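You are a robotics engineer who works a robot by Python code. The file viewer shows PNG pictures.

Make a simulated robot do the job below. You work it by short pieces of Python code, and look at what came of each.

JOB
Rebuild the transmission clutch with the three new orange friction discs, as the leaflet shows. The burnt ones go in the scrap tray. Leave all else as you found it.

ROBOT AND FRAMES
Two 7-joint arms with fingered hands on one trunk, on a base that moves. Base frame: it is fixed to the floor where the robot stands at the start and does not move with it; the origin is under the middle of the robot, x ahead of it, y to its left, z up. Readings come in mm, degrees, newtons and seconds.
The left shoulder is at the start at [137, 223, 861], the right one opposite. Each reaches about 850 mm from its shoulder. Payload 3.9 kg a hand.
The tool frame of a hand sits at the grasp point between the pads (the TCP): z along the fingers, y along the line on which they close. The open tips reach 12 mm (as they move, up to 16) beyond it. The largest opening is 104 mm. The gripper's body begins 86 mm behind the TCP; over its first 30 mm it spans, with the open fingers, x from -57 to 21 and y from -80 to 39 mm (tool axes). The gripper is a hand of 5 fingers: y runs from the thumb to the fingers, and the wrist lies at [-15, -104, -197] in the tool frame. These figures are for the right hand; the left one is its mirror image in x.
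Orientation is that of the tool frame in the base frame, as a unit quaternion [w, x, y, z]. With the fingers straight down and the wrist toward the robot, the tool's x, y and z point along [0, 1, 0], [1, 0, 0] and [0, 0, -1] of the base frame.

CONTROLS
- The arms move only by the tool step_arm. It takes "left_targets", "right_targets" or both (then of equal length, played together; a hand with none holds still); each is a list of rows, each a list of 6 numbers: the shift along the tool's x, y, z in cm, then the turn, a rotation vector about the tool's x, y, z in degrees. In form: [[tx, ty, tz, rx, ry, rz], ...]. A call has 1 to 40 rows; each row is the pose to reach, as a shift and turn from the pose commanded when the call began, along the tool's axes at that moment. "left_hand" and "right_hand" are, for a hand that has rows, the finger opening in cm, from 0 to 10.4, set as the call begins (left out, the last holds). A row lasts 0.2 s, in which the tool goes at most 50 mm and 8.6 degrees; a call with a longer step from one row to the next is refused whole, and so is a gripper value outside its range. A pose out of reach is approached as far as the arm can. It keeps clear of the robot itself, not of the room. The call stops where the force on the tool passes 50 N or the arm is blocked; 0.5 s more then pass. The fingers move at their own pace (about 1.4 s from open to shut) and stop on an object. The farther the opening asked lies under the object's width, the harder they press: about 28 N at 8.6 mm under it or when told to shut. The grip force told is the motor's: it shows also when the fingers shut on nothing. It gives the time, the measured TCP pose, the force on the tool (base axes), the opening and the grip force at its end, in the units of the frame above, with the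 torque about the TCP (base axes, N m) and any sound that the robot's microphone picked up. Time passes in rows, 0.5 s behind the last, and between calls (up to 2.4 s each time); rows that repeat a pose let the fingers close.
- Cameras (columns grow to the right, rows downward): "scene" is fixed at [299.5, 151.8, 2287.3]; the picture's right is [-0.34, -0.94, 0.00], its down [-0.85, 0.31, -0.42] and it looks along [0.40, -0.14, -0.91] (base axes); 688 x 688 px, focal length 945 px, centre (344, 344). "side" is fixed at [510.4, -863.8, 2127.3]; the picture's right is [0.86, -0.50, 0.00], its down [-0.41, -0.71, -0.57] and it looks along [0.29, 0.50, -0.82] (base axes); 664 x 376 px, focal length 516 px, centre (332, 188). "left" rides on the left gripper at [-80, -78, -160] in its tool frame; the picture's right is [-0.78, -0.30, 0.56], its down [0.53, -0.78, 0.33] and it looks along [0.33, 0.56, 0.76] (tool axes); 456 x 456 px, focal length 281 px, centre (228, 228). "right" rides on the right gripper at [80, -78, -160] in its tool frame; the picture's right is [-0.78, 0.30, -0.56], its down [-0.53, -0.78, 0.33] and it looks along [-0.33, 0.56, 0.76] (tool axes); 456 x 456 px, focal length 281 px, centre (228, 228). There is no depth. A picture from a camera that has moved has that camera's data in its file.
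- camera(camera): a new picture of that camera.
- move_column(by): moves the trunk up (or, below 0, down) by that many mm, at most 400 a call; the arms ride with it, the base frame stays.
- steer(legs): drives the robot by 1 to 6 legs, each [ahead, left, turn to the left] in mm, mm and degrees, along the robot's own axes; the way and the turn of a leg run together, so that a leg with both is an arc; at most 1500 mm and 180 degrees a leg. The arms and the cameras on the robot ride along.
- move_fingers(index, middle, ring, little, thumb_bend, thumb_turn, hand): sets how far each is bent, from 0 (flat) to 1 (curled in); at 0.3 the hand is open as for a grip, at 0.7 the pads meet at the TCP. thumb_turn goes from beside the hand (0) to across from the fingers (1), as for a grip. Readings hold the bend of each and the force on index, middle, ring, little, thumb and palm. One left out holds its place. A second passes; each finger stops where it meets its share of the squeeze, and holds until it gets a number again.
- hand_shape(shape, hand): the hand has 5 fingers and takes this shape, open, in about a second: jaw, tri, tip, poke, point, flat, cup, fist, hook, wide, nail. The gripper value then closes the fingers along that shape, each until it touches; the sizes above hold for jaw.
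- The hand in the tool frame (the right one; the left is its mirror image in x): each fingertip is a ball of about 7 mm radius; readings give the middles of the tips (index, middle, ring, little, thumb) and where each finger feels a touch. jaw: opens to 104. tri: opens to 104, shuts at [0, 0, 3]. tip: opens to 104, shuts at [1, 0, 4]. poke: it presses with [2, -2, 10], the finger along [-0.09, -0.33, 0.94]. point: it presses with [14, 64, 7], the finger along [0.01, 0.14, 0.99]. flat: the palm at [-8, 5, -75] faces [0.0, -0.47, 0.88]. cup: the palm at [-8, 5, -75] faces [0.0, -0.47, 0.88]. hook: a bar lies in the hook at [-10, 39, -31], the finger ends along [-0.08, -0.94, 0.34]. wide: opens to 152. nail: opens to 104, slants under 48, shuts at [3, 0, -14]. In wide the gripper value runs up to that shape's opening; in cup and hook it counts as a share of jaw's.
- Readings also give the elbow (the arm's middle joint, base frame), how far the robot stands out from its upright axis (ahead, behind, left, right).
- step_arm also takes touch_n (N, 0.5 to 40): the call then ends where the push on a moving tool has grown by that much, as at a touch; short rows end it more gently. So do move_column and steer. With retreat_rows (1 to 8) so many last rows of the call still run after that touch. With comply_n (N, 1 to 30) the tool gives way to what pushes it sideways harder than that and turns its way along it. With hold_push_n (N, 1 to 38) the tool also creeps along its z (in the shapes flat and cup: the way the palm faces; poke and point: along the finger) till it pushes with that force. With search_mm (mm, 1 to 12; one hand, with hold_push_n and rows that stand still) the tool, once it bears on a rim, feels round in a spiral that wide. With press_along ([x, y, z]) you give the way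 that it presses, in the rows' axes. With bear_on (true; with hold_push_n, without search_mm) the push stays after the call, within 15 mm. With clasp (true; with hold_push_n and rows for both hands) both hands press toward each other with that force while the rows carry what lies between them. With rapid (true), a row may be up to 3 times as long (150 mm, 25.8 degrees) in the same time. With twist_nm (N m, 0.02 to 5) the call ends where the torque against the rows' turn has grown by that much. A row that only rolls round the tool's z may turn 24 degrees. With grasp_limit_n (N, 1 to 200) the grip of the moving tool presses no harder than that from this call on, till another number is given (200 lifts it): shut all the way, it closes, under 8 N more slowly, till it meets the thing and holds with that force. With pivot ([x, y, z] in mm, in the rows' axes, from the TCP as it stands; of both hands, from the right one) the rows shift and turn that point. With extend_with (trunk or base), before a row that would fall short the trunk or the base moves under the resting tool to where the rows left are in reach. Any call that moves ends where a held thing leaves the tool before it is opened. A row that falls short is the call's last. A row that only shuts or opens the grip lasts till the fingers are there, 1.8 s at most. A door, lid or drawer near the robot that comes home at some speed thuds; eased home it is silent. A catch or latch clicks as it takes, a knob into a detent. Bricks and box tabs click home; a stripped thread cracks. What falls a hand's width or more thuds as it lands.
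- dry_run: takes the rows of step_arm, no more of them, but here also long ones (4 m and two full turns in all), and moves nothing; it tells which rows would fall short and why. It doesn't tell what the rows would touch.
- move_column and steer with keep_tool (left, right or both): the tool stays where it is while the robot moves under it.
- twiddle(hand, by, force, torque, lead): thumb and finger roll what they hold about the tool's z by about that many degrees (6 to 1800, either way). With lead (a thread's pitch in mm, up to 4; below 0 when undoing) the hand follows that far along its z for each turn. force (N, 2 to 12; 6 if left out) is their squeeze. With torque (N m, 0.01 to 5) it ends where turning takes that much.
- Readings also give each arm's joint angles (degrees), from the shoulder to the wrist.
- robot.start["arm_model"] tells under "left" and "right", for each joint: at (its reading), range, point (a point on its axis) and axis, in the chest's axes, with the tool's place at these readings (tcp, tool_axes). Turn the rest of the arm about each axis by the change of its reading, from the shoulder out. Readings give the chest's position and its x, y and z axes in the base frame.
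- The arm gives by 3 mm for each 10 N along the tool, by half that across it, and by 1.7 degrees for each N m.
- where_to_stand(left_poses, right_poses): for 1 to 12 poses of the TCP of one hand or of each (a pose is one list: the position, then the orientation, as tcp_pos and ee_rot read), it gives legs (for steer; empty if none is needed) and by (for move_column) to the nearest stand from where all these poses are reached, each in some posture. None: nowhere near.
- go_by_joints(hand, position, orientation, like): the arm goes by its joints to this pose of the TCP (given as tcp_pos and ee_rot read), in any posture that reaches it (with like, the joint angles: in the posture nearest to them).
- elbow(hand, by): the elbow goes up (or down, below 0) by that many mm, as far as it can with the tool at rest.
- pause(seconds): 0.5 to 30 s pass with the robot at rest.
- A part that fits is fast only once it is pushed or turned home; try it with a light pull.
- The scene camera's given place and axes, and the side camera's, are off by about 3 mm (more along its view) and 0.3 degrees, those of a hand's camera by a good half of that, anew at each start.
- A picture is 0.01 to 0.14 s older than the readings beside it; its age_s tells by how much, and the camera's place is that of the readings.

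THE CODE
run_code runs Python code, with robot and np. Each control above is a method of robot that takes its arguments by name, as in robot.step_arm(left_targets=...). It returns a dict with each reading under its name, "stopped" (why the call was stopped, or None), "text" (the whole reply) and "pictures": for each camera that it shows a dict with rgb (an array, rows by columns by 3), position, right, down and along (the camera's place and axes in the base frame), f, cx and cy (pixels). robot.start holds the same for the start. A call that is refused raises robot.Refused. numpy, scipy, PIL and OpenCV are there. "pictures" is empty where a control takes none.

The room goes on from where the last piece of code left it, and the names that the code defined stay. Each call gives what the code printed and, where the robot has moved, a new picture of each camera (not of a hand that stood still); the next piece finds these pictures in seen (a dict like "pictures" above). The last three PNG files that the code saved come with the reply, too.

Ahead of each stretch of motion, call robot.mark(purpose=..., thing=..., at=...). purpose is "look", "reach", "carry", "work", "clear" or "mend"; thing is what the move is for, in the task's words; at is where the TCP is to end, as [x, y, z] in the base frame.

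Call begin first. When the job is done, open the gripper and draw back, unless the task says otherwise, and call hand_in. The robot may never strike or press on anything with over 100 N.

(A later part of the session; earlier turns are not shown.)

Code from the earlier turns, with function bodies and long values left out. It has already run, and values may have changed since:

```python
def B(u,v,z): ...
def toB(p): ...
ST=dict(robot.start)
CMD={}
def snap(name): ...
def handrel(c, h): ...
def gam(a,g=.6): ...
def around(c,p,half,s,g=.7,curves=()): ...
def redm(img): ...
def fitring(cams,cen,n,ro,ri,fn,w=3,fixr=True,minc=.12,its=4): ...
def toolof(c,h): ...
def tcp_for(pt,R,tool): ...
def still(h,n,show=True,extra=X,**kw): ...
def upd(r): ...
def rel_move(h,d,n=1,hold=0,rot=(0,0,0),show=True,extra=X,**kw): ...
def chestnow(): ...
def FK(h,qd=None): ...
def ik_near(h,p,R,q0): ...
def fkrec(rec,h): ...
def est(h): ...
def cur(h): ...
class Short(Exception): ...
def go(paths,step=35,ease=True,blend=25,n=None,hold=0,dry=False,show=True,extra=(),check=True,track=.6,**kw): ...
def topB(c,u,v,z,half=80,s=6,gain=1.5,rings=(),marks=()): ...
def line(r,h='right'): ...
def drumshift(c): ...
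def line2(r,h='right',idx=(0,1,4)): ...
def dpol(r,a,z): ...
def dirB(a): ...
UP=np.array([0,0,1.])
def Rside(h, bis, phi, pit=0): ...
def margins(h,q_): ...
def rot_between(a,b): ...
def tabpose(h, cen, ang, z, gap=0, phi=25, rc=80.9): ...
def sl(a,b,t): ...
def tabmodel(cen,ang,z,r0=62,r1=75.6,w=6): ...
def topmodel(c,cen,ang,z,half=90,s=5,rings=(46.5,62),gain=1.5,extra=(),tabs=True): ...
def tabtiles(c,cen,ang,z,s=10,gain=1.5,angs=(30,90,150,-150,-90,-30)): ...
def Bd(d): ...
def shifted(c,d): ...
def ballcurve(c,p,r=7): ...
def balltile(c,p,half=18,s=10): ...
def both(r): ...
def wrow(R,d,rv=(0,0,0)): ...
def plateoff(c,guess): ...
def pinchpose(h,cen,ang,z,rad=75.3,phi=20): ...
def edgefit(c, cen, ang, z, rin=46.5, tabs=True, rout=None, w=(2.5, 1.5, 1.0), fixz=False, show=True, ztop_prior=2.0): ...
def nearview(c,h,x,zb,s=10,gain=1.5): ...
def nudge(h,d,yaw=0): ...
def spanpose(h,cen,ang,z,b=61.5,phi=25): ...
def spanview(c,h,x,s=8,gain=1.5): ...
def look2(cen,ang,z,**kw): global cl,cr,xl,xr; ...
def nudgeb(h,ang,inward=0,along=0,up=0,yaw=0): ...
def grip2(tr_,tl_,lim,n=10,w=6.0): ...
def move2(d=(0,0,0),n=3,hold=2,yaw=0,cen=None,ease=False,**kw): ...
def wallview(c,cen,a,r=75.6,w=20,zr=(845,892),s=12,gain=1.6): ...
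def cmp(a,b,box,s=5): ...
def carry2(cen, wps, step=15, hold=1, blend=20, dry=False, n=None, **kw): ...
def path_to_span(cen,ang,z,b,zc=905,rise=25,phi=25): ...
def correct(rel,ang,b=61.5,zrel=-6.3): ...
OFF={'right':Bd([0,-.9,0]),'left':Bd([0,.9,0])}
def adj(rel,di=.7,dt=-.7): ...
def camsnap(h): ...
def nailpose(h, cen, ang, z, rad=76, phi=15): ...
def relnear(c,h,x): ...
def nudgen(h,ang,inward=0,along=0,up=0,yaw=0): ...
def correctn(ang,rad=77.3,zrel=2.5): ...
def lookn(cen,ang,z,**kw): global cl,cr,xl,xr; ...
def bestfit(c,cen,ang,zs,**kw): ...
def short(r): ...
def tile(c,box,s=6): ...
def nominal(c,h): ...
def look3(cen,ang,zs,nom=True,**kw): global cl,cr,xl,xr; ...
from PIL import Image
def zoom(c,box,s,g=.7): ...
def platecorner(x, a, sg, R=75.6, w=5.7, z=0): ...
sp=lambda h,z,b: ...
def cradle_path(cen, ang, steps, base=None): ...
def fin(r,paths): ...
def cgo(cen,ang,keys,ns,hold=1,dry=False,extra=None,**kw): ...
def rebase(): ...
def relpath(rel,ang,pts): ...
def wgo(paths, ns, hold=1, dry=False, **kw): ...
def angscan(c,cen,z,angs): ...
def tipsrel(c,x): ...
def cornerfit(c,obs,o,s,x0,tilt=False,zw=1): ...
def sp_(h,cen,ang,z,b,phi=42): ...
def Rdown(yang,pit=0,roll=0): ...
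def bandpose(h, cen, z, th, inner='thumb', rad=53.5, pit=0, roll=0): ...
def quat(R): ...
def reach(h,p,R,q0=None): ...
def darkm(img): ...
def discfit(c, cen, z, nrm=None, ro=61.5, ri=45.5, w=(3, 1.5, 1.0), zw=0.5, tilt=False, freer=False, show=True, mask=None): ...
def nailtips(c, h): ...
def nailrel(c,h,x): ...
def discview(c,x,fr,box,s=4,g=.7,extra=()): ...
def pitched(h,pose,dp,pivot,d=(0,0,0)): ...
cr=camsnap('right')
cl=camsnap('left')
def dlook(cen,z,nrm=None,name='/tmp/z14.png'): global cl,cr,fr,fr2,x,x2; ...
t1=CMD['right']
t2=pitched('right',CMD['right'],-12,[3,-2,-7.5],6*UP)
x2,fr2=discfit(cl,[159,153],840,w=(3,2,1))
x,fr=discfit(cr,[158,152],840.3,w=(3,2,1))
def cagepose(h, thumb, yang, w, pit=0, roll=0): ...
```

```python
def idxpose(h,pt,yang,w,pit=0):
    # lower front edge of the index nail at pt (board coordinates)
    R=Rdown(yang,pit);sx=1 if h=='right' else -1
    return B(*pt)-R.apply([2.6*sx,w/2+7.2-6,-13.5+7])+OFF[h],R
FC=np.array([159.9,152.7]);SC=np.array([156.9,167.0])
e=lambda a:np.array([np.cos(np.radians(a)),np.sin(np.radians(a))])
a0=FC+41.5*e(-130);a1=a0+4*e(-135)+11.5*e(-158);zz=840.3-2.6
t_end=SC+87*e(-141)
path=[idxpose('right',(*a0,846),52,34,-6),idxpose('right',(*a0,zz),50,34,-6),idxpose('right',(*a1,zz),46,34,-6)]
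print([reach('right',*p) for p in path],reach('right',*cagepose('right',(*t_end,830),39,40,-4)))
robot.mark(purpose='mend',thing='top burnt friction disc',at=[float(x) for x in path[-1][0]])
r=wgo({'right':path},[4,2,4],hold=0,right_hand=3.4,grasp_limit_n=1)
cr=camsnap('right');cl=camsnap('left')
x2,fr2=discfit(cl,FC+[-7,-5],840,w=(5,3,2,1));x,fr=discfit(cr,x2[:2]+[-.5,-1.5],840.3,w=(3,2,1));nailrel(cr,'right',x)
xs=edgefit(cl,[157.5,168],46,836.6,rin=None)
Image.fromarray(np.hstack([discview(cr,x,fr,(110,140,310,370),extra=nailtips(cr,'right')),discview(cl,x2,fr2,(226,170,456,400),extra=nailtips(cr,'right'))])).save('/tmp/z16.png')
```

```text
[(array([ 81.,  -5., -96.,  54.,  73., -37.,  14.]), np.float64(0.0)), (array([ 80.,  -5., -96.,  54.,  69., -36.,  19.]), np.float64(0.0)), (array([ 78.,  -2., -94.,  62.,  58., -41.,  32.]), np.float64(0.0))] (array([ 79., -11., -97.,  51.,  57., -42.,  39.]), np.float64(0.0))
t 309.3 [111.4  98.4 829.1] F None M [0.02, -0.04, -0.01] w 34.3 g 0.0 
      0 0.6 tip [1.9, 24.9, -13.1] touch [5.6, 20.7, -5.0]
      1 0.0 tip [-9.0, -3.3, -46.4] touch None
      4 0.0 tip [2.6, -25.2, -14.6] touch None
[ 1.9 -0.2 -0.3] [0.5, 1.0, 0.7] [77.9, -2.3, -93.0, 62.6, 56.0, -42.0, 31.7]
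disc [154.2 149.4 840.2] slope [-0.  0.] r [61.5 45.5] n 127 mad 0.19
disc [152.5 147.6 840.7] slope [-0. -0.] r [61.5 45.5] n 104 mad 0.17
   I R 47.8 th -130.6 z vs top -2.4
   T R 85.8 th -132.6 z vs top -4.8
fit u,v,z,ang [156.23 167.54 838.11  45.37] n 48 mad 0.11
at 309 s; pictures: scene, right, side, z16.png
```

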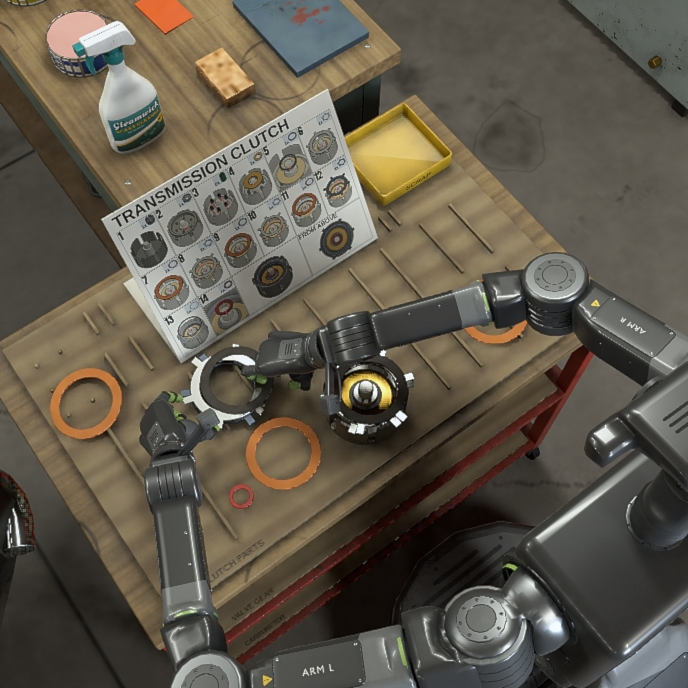

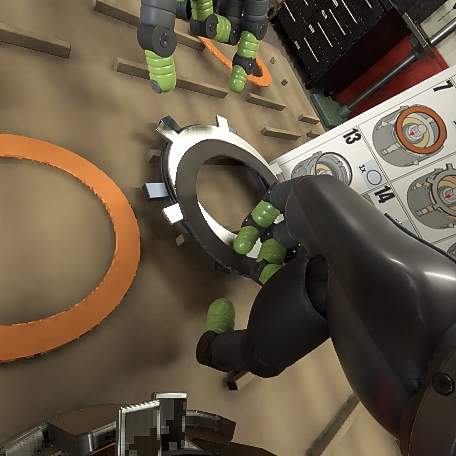

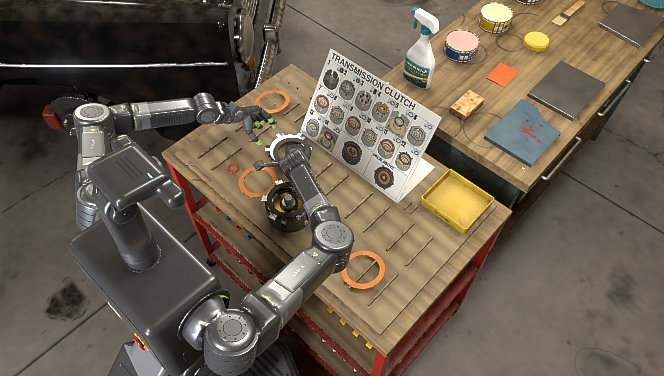

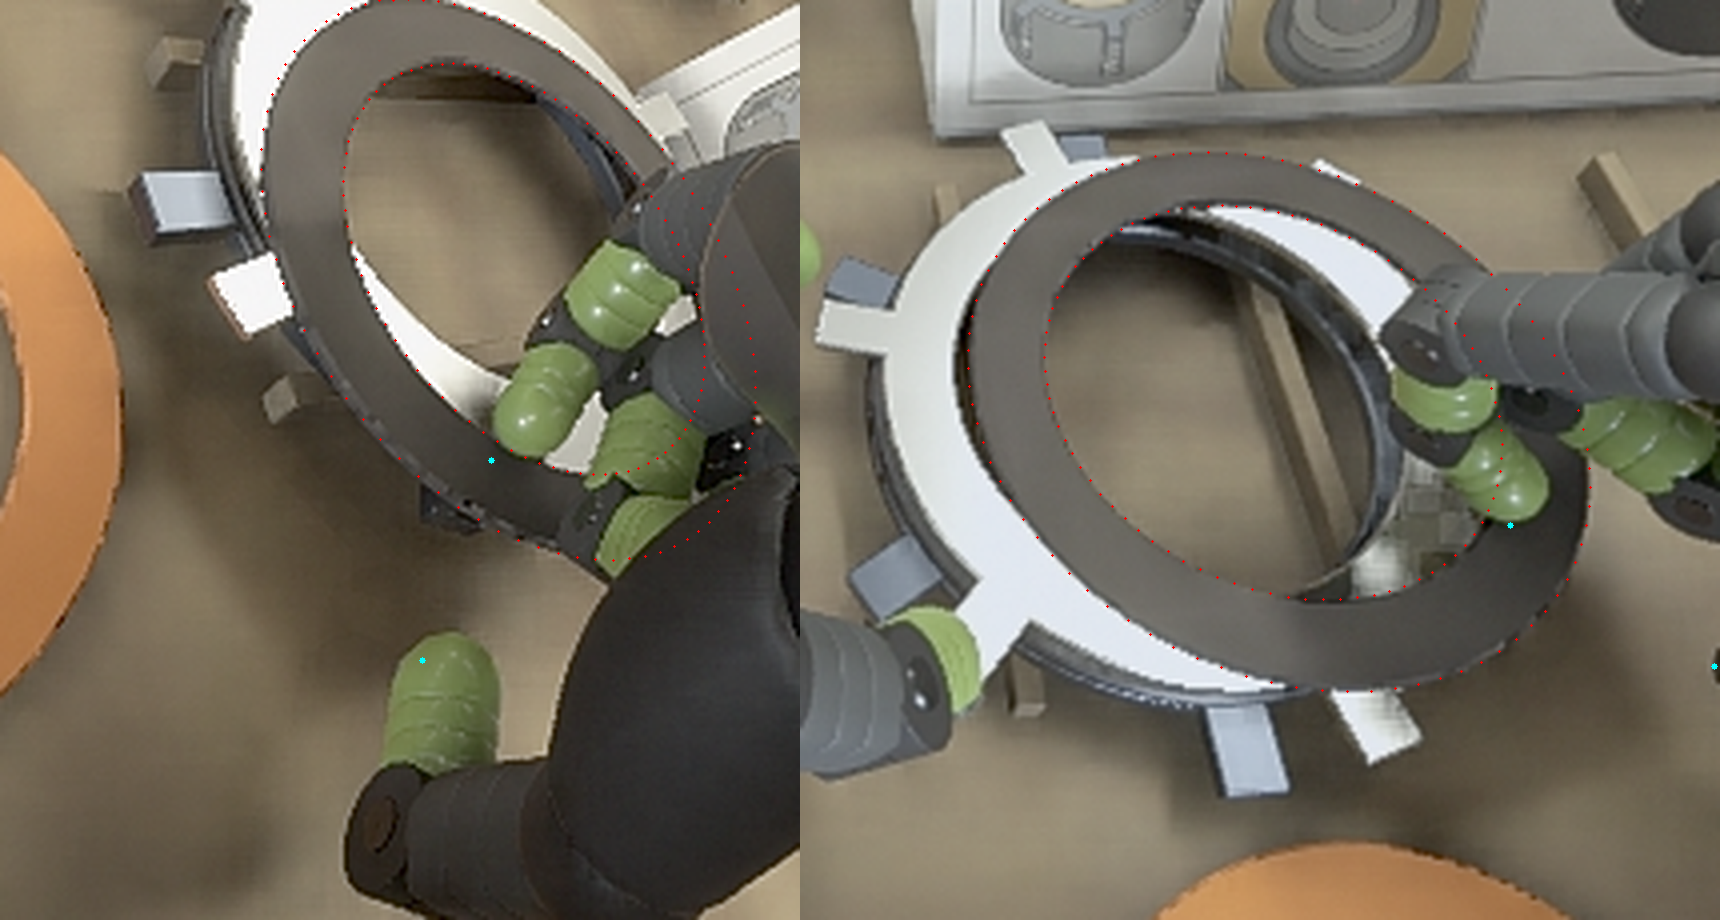

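```python
SC=np.array([155.8,166.3]);FC=np.array([153.2,148.3]);th=-136
path=[cagepose('right',(*(SC+86*e(th)),846),th+180,34,-3),cagepose('right',(*(SC+85.5*e(th)),830.5),th+180,34,-1),cagepose('right',(*(SC+69.5*e(th)),829.6),th+180,34,0)]
print([reach('right',*p) for p in path])
robot.mark(purpose='reach',thing='top burnt friction disc',at=[float(x) for x in path[-1][0]])
r=wgo({'right':path},[3,3,3],hold=0)
def ballrel(c,x):
    for nm,i in(('I',0),('T',4)):
        d=toB(c['tips'][i])-x[:3];print('  ball',nm,'R %.1f th %.1f z vs top %.1f'%(np.hypot(*d[:2]),np.degrees(np.arctan2(d[1],d[0])),d[2]))
cr=camsnap('right');cl=camsnap('left')
x2,fr2=discfit(cl,FC+[1,1],840,w=(3,2,1),tilt=True);x,fr=discfit(cr,x2[:2]+[-.5,-1.5],840.3,w=(3,2,1),nrm=x2[3:5]);ballrel(cr,x)
Image.fromarray(np.hstack([discview(cr,x,fr,(110,140,310,370)),discview(cl,x2,fr2,(226,170,456,400))])).save('/tmp/z17.png')
```

```text
[(array([ 78.,  -9., -92.,  53.,  61., -44.,  28.]), np.float64(0.0)), (array([ 77., -11., -92.,  48.,  62., -45.,  24.]), np.float64(0.0)), (array([ 76., -17., -89.,  37.,  66., -45.,  16.]), np.float64(0.0))]
t 311.6 [126.6 132.4 814.7] F None M [0.0, 0.01, -0.01] w 33.8 g 0.0 
      0 0.1 tip [2.0, 23.5, -13.1] touch None
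      1 0.1 tip [-9.0, -3.3, -46.4] touch None
      4 0.1 tip [2.6, -25.2, -14.6] touch None
[ 0.9 -0.3  0.3] [-0.8, 0.3, -0.5] [76.7, -17.0, -89.8, 37.3, 66.2, -44.7, 16.7]
disc [151.3 160.9 857.6] slope [ 4.7 -3.7] r [61.5 45.5] n 55 mad 0.22
disc [152.1 162.4 839.9] slope [ 4.7 -3.7] r [61.5 45.5] n 51 mad 0.4
  ball I R 15.9 th -127.6 z vs top -11.9
  ball T R 64.5 th -134.5 z vs top -10.2
at 312 s; pictures: scene, right, side, z17.png
```

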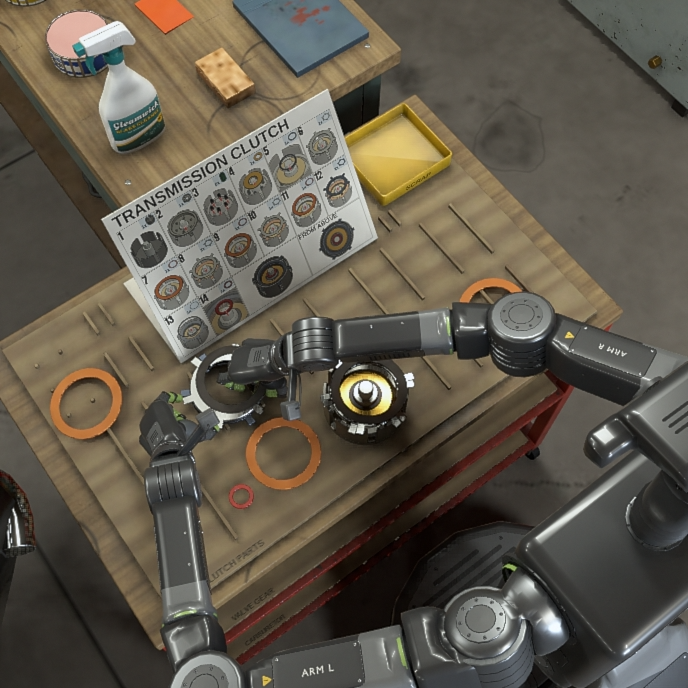

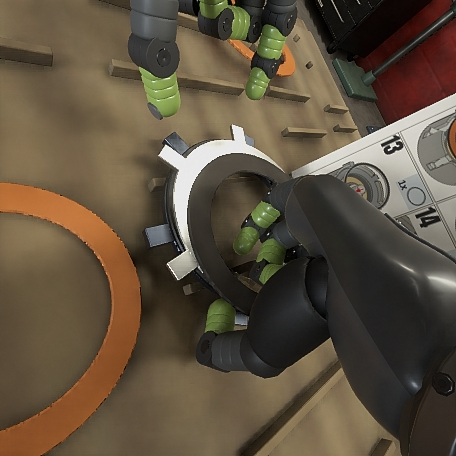

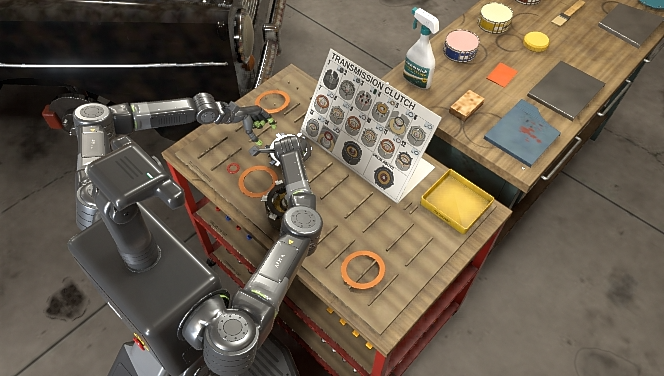

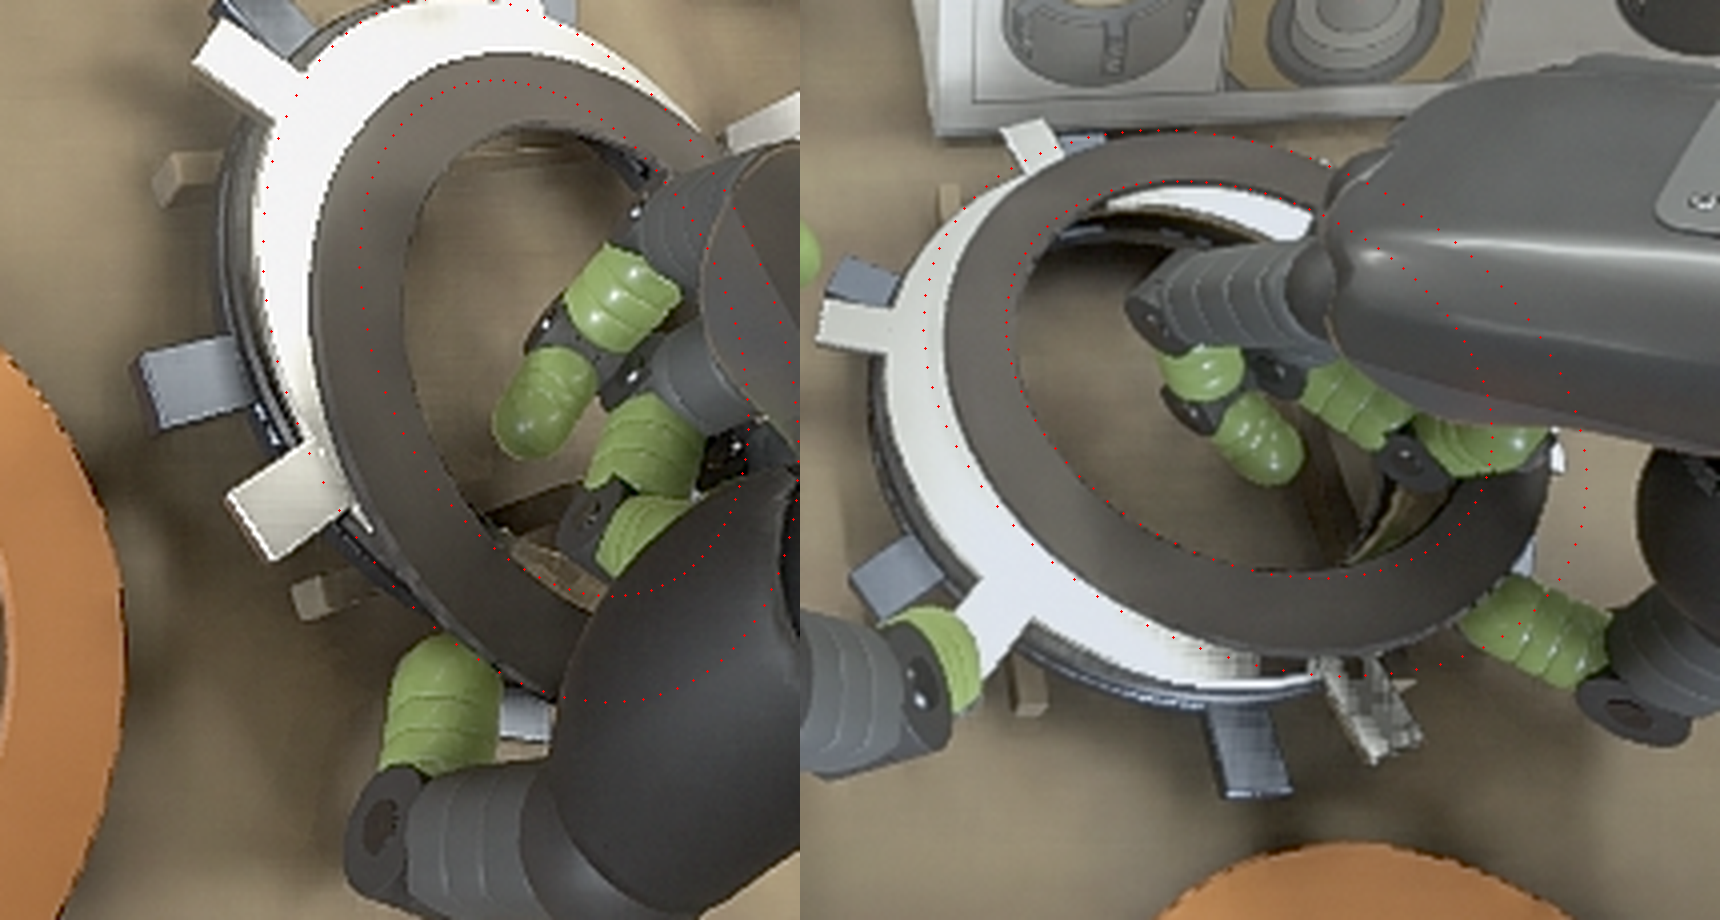

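```python
x2,fr2=discfit(cl,[159.5,155.5],840,w=(4,3,2,1));x,fr=discfit(cr,x2[:2]+[-1,-1.5],840.5,w=(3,2,1));ballrel(cr,x)
xs=edgefit(cr,[156,166],45.4,837,rin=None)
# thumb and index balls seen from the left camera
Image.fromarray(np.hstack([discview(cr,x,fr,(130,190,290,370),s=5,extra=[ballcurve(cr,cr['tips'][4])]),discview(cl,x2,fr2,(296,220,456,400),s=5,extra=[ballcurve(cl,cr['tips'][4]),ballcurve(cl,cr['tips'][0])])])).save('/tmp/z18.png')
print(toB(cr['tips'][4]),toB(cr['tips'][0]))
```

```text
disc [160.4 154.4 839.9] slope [-0.  0.] r [61.5 45.5] n 108 mad 0.27
disc [160.1 153.9 839.5] slope [-0. -0.] r [61.5 45.5] n 76 mad 0.16
  ball I R 18.2 th -167.0 z vs top -11.5
  ball T R 65.1 th -144.9 z vs top -9.9
fit u,v,z,ang [157.3  167.46 836.76  45.72] n 39 mad 0.15
[106.92123086 116.42488837 829.63065799] [142.40473708 149.77973906 827.99520014]
at 312 s; pictures: z18.png
```

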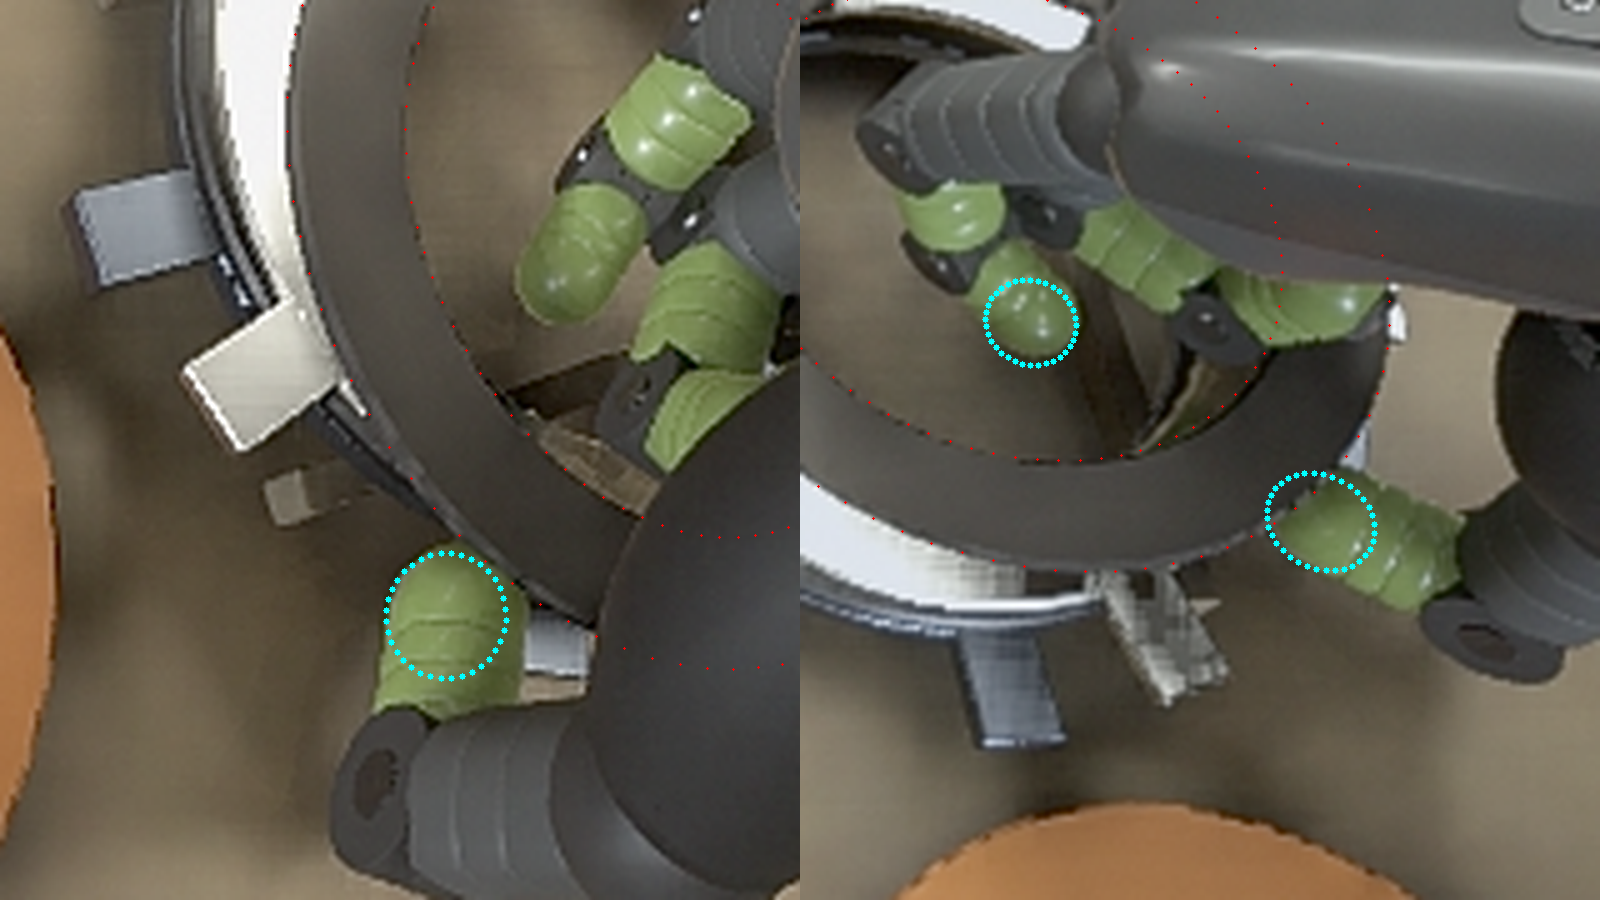

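```python
FC=np.array([160.2,154.2]);SC=np.array([156.6,166.8]);th=-136
a0=FC+41*e(-150);a1=a0+(4.5+15)*e(-153);zz=840.0-2.6
print(np.linalg.norm(a0-SC),np.linalg.norm(a1-SC))
path=[cagepose('right',(*(SC+82*e(th)),834),44,34,-2),idxpose('right',(*(FC+33*e(-152)),842),40,34,-5),idxpose('right',(*a0,zz+.3),36,34,-6),idxpose('right',(*a1,zz),34,34,-6)]
print([reach('right',*p) for p in path])
robot.mark(purpose='mend',thing='top burnt friction disc',at=[float(x) for x in path[-1][0]])
r=wgo({'right':path},[2,3,2,4],hold=0)
cr=camsnap('right');cl=camsnap('left')
x2,fr2=discfit(cl,FC+[-12,-6],840,w=(5,3,2,1));x,fr=discfit(cr,x2[:2]+[-.5,-1.5],840.3,w=(3,2,1));nailrel(cr,'right',x)
xs=edgefit(cl,[157.,167.5],45.5,836.6,rin=None)
Image.fromarray(np.hstack([discview(cr,x,fr,(110,140,310,370),extra=nailtips(cr,'right')),discview(cl,x2,fr2,(226,170,456,400),extra=nailtips(cr,'right'))])).save('/tmp/z19.png')
```

```text
45.974659333189585 64.72033329990944
[(array([ 77., -11., -91.,  48.,  62., -44.,  24.]), np.float64(0.0)), (array([ 77.,  -9., -91.,  54.,  53., -45.,  35.]), np.float64(0.0)), (array([ 75.,  -8., -90.,  59.,  45., -48.,  44.]), np.float64(0.0)), (array([ 74.,  -5., -89.,  66.,  40., -53.,  50.]), np.float64(0.0))]
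t 314.3 [ 94.1 112.  828.6] F None M [0.06, -0.02, -0.01] w 33.9 g 0.1 
      0 0.6 tip [2.0, 23.5, -13.1] touch [-1.5, 20.7, -6.7]
      1 0.1 tip [-9.0, -3.3, -46.4] touch None
      4 0.0 tip [2.6, -25.2, -14.6] touch None
[-0.2 -0.1 -0.4] [-0.1, 0.5, 0.5] [76.8, -5.2, -93.1, 66.3, 42.1, -51.4, 53.2]
disc [149.5 147.4 839.8] slope [-0.  0.] r [61.5 45.5] n 127 mad 0.13
disc [147.2 146.8 841. ] slope [-0.  0.] r [61.5 45.5] n 96 mad 0.16
   I R 47.5 th -150.5 z vs top -3.2
   T R 84.1 th -148.9 z vs top -5.4
fit u,v,z,ang [155.31 166.93 837.96  45.06] n 47 mad 0.1
at 314 s; pictures: scene, right, side, z19.png
```

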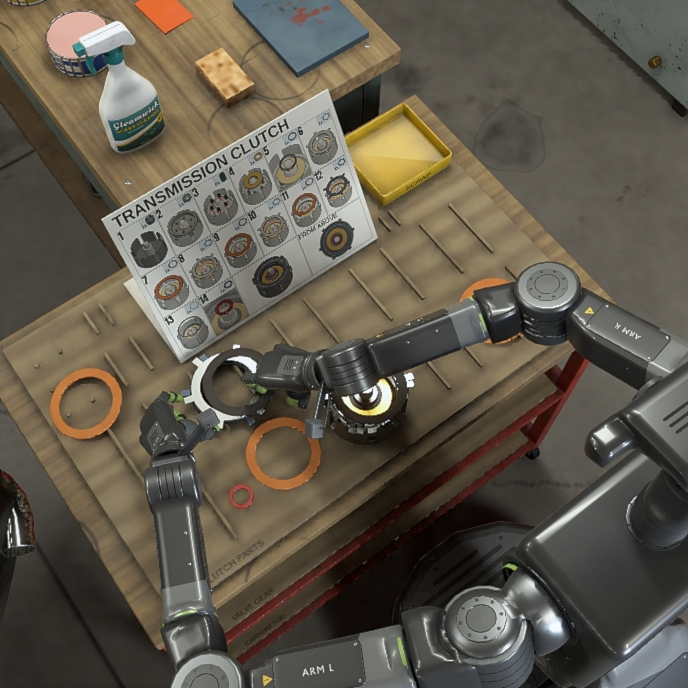

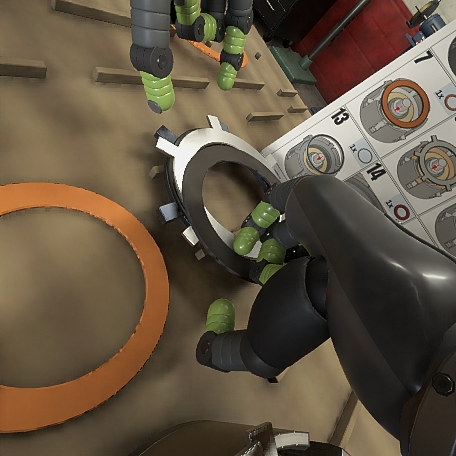

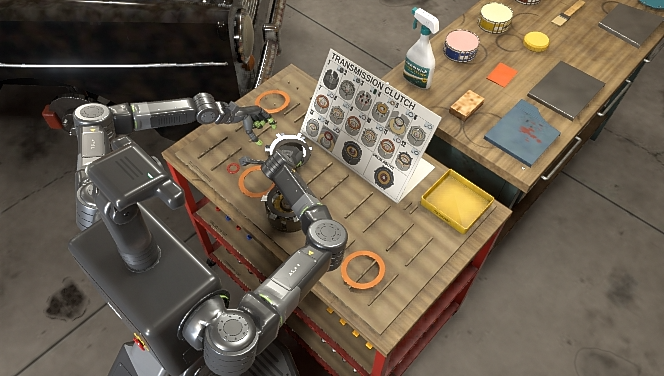

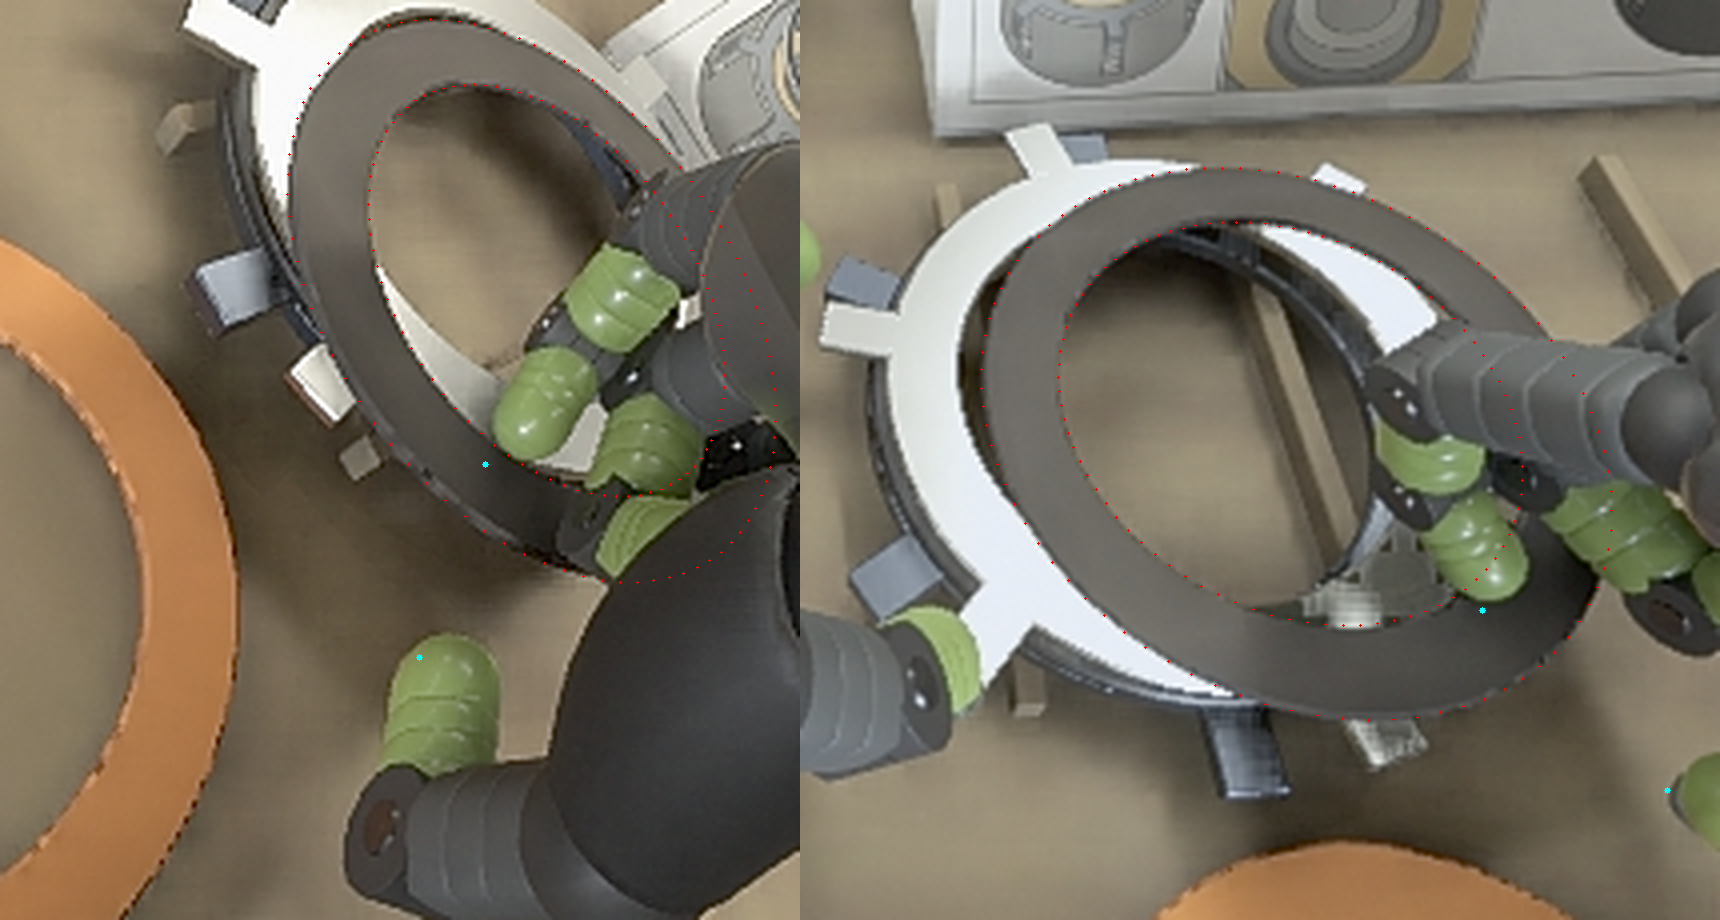

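```python
SC=np.array([155.0,166.0]);FC=np.array([148.4,147.0]);th=-136
path=[cagepose('right',(*(SC+90*e(th)),846),th+180,38,-3),cagepose('right',(*(SC+89.5*e(th)),828.5),th+180,38,-3),cagepose('right',(*(SC+86*e(th)),826.8),th+180,38,-3),cagepose('right',(*(SC+70.5*e(th)),826.8),th+180,38,-3)]
print([reach('right',*p) for p in path])
robot.mark(purpose='reach',thing='top burnt friction disc',at=[float(x) for x in path[-1][0]])
r=wgo({'right':path},[3,3,1,3],hold=0,right_hand=3.8)
cr=camsnap('right');cl=camsnap('left')
x2,fr2=discfit(cl,FC+[1,.5],840,w=(4,3,2,1));x,fr=discfit(cr,x2[:2]+[-1,-1],840.3,w=(3,2,1));ballrel(cr,x)
Image.fromarray(np.hstack([discview(cr,x,fr,(110,140,310,370)),discview(cl,x2,fr2,(226,170,456,400))])).save('/tmp/z20.png')
```

```text
[(array([ 77.,  -9., -89.,  54.,  58., -46.,  27.]), np.float64(0.0)), (array([ 75.,  -9., -90.,  52.,  57., -44.,  27.]), np.float64(0.0)), (array([ 75., -10., -90.,  50.,  58., -44.,  25.]), np.float64(0.0)), (array([ 74., -14., -87.,  42.,  60., -43.,  19.]), np.float64(0.0))]
t 316.8 [126.1 133.  812.4] F None M [-0.02, -0.01, 0.0] w 38.2 g 0.0 
      0 0.0 tip [0.5, 26.5, -13.4] touch None
      1 0.0 tip [-9.0, -3.3, -46.4] touch None
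      4 0.0 tip [0.1, -27.3, -14.3] touch None
[-0.1 -0.7 -0.6] [-0.5, 0.2, 0.1] [75.9, -14.7, -91.0, 41.6, 62.7, -41.7, 20.9]
disc [153.3 151.6 840.1] slope [-0.  0.] r [61.5 45.5] n 117 mad 0.2
disc [152.2 150.4 839.3] slope [-0.  0.] r [61.5 45.5] n 85 mad 0.22
  ball I R 8.2 th 173.2 z vs top -11.3
  ball T R 59.3 th -141.7 z vs top -13.0
at 317 s; pictures: scene, right, side, z20.png
```

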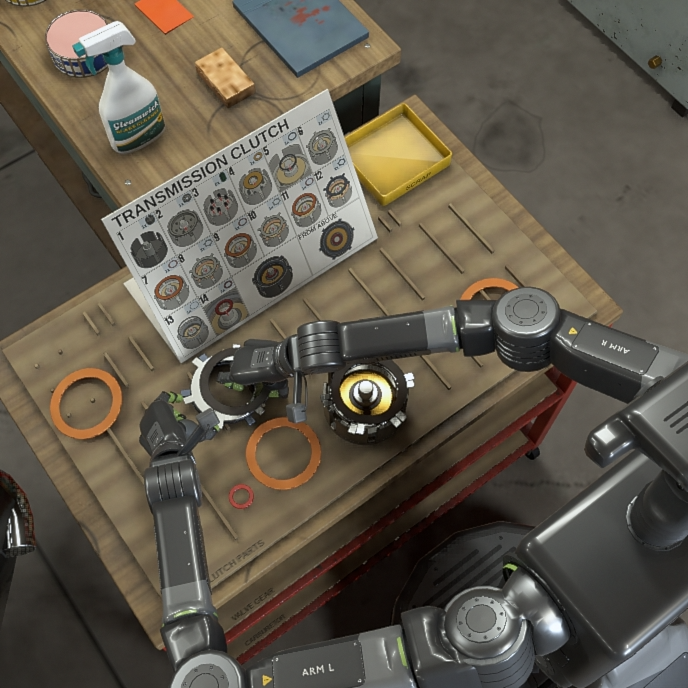

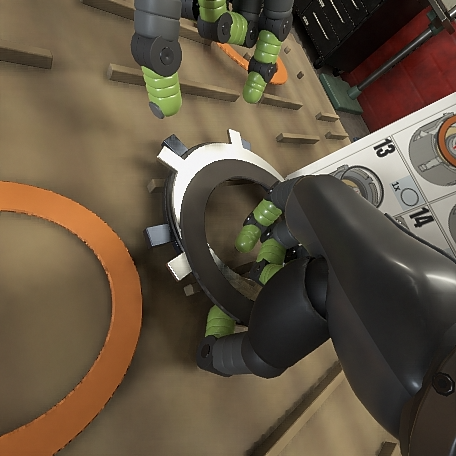

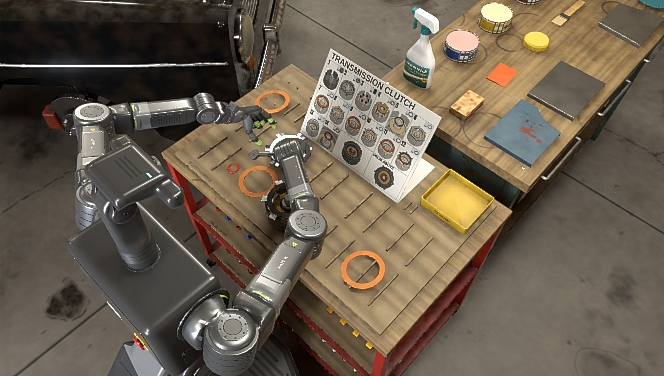

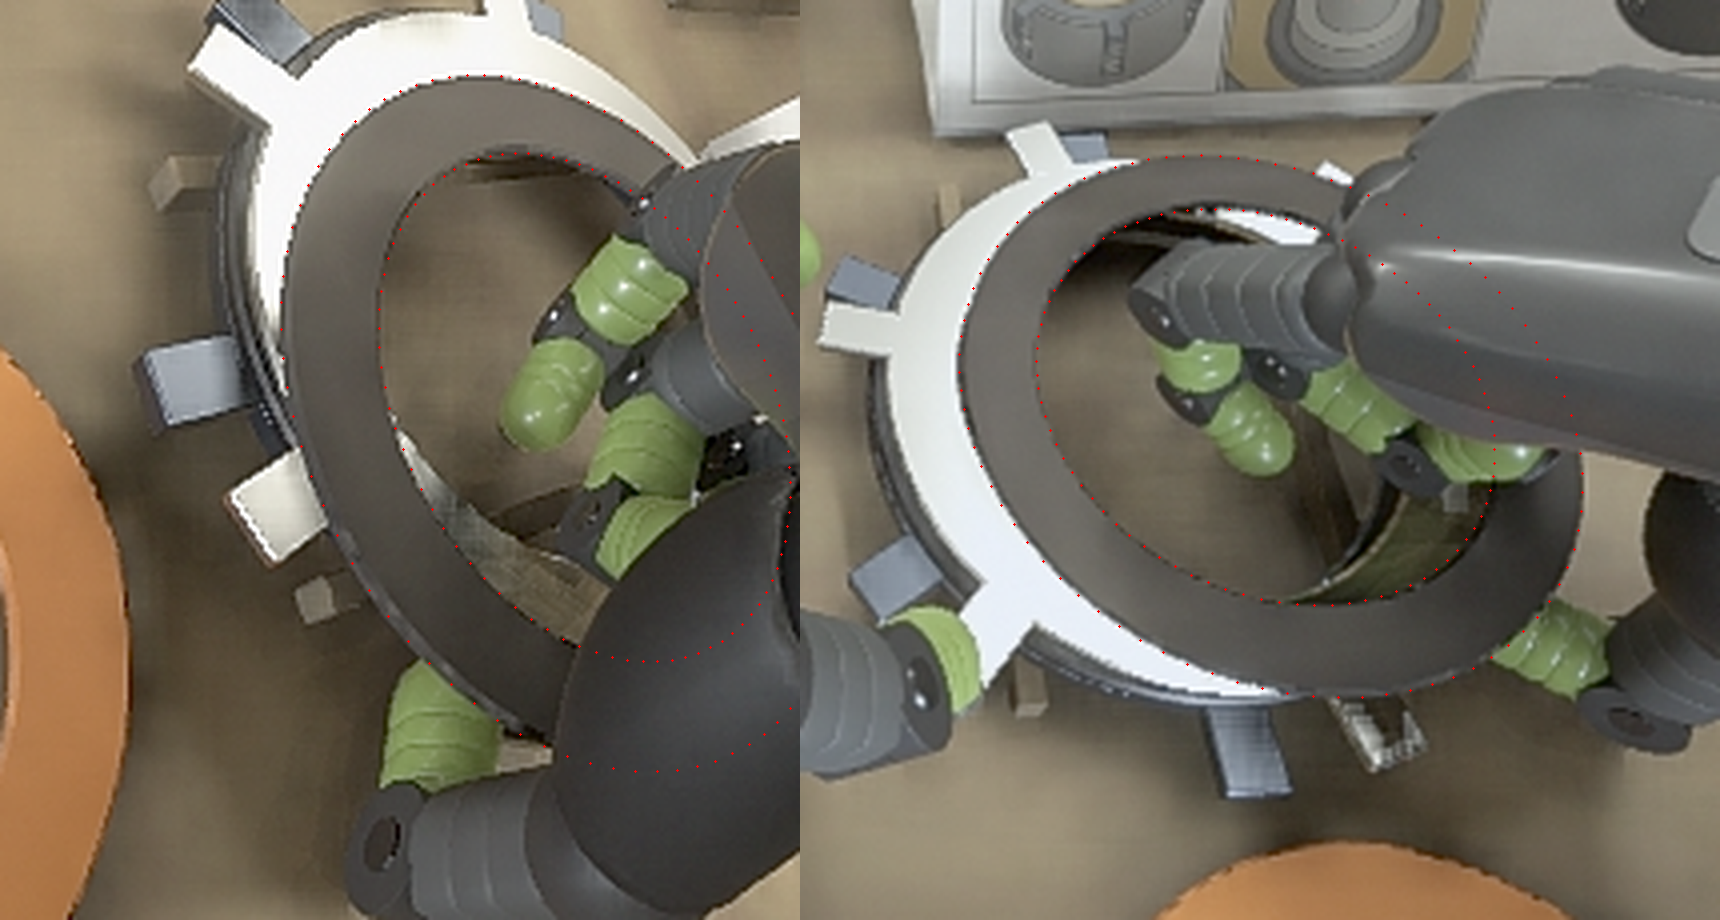

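```python
path=[cagepose('right',(*(SC+70*e(th)),838),th+180,38,-6),cagepose('right',(*(SC+68*e(th)),849),th+180,38,-4)]
robot.mark(purpose='carry',thing='top burnt friction disc',at=[float(x) for x in path[-1][0]])
r=wgo({'right':path},[2,2],hold=0)
cr=camsnap('right');cl=camsnap('left')
x2,fr2=discfit(cl,[154,152.5],849,nrm=[.12,.12],tilt=True,w=(4,3,2,1),zw=.05);x,fr=discfit(cr,x2[:2]+[-1,-1],x2[2],nrm=x2[3:5],tilt=True,w=(3,2,1));ballrel(cr,x)
Image.fromarray(np.hstack([discview(cr,x,fr,(110,140,310,370)),discview(cl,x2,fr2,(226,170,456,400))])).save('/tmp/z21.png')
```

```text
t 318.1 [128.1 135.5 836. ] F None M [0.04, -0.01, 0.01] w 38.1 g 0.0 
      0 0.0 tip [0.5, 26.5, -13.4] touch None
      1 0.1 tip [-9.0, -3.3, -46.4] touch None
      4 0.3 tip [2.3, -26.8, -15.1] touch [1.7, -26.4, -21.7]
[-0.1 -0.   0.2] [0.7, 0.3, 0.2] [77.8, -13.4, -90.2, 45.1, 61.6, -43.0, 23.2]
disc [154.8 152.7 850.2] slope [8.5 6.4] r [61.5 45.5] n 111 mad 0.09
disc [154.1 152.5 849.7] slope [8.  6.2] r [61.5 45.5] n 93 mad 0.16
  ball I R 7.8 th 173.6 z vs top 1.4
  ball T R 58.8 th -143.5 z vs top -0.7
at 318 s; pictures: scene, right, side, z21.png
```

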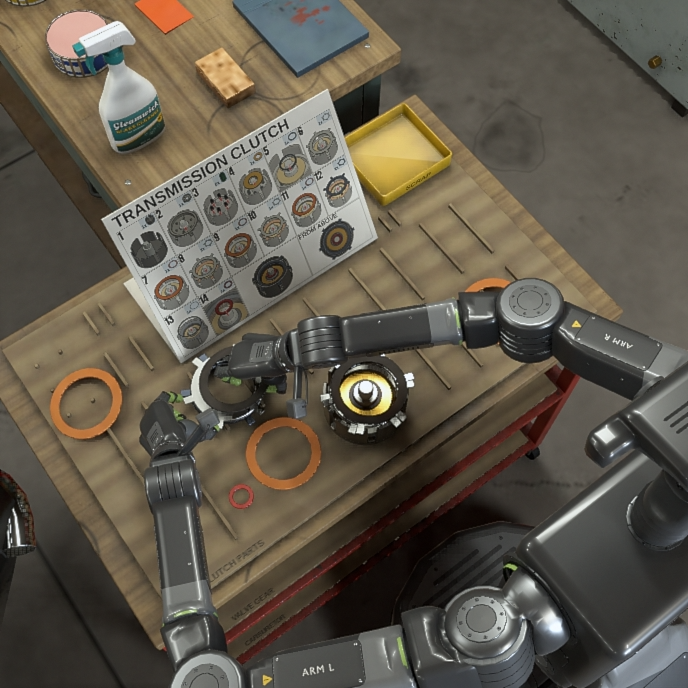

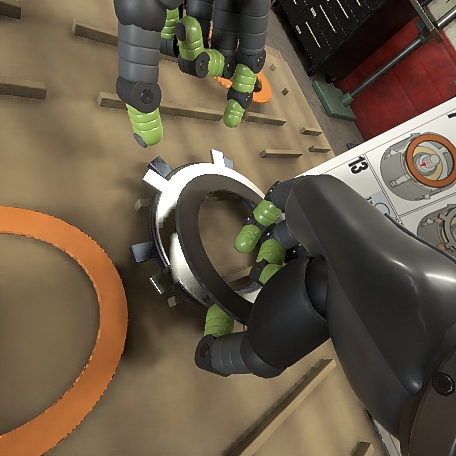

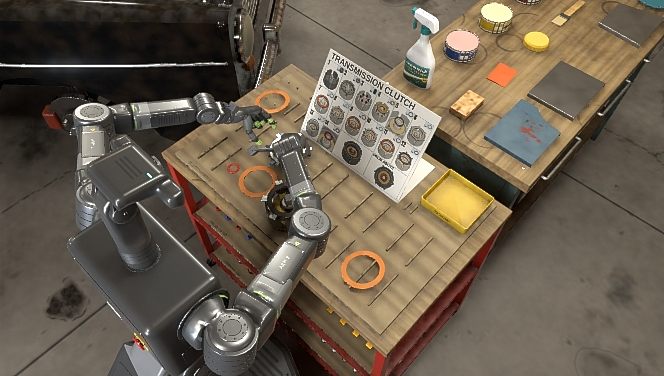

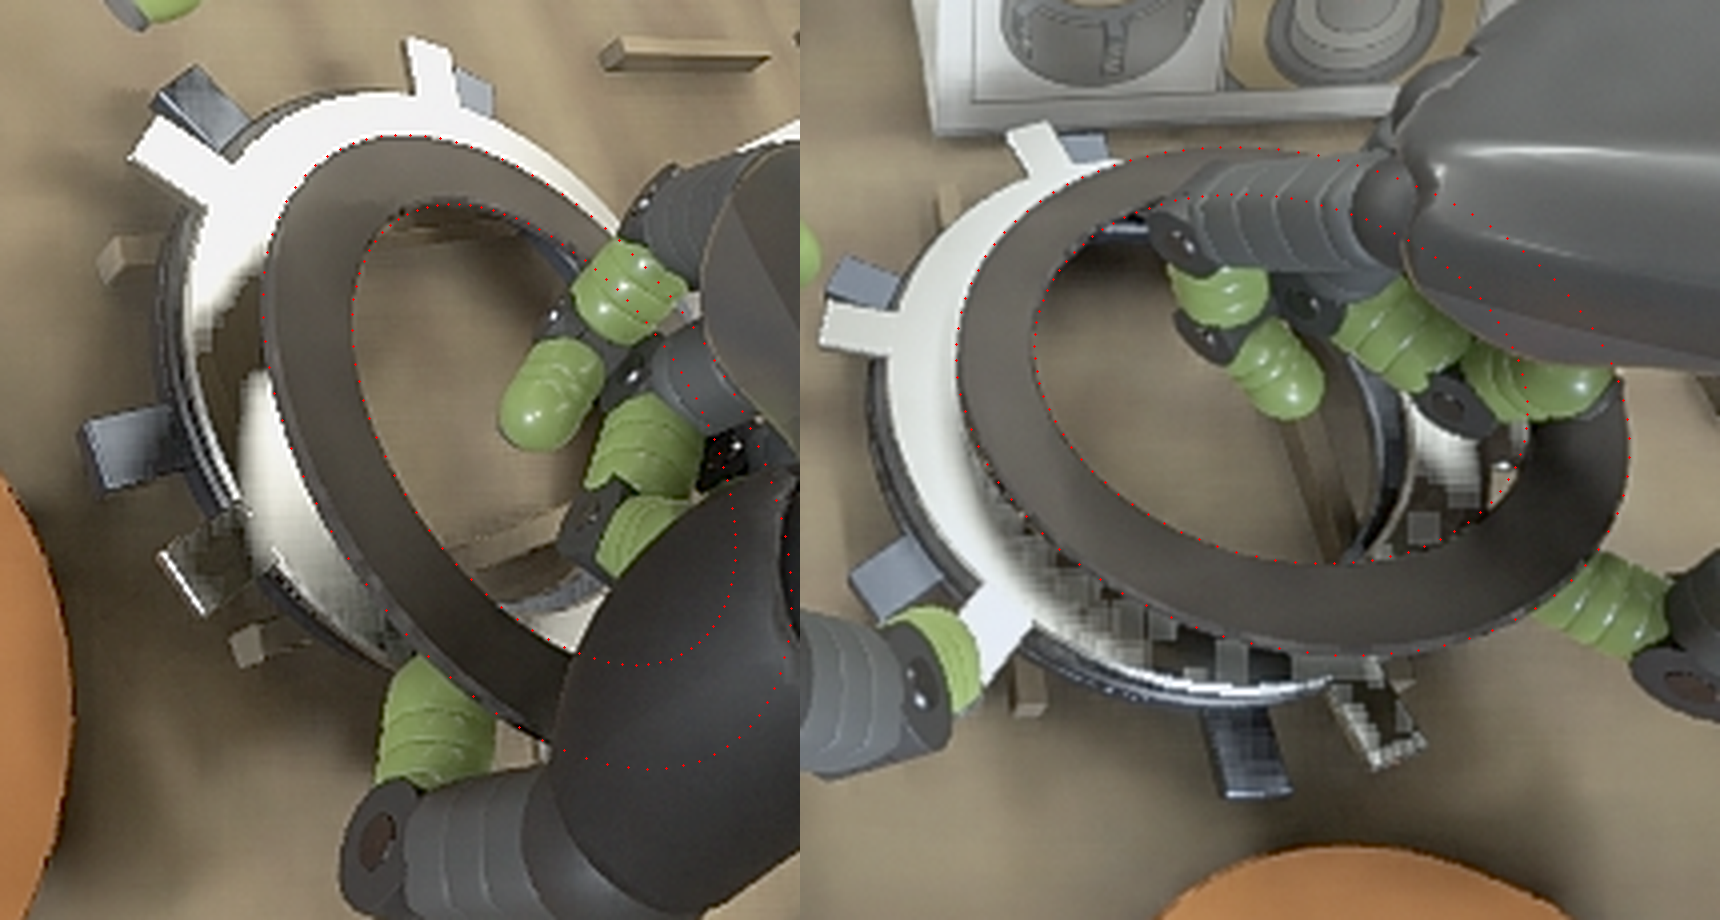

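```python
p1=pitched('right',CMD['right'],4,[2.3,-27,-15],1*UP)
p2=(p1[0]+7*dirB(th)+1*UP,p1[1])
robot.mark(purpose='reach',thing='top burnt friction disc',at=[float(x) for x in p2[0]])
r=wgo({'right':[p1,p2]},[2,3],hold=2,right_hand=0,grasp_limit_n=8)
cr=camsnap('right');cl=camsnap('left')
x2,fr2=discfit(cl,[160,158],850,nrm=[.14,.12],tilt=True,w=(6,4,3,2,1),zw=.05);x,fr=discfit(cr,x2[:2]+[-1,-1],x2[2],nrm=x2[3:5],tilt=True,w=(3,2,1));ballrel(cr,x)
Image.fromarray(np.hstack([discview(cr,x,fr,(110,140,310,370)),discview(cl,x2,fr2,(226,170,456,400))])).save('/tmp/z22.png')
```

```text
t 320.1 [123.  128.9 836.1] F [-0.29, 0.03, -0.12] M [0.0, -0.01, 0.0] w 0.0 g 0.1 
      0 0.0 tip [4.0, 4.1, -13.5] touch None
      1 0.0 tip [-8.8, -4.3, -47.5] touch None
      4 0.1 tip [3.1, -9.3, -15.2] touch None
[ 0.5 -1.1  0.2] [-0.4, -0.3, 0.8] [78.4, -14.2, -89.3, 43.5, 64.6, -47.0, 20.2]
disc [161.5 159.2 851.1] slope [9.1 6.6] r [61.5 45.5] n 108 mad 0.14
disc [161.6 159.3 849.8] slope [9.1 6.4] r [61.5 45.5] n 81 mad 0.14
  ball I R 46.3 th -148.0 z vs top -0.5
  ball T R 59.3 th -144.4 z vs top 1.1
at 320 s; pictures: scene, right, side, z22.png
```

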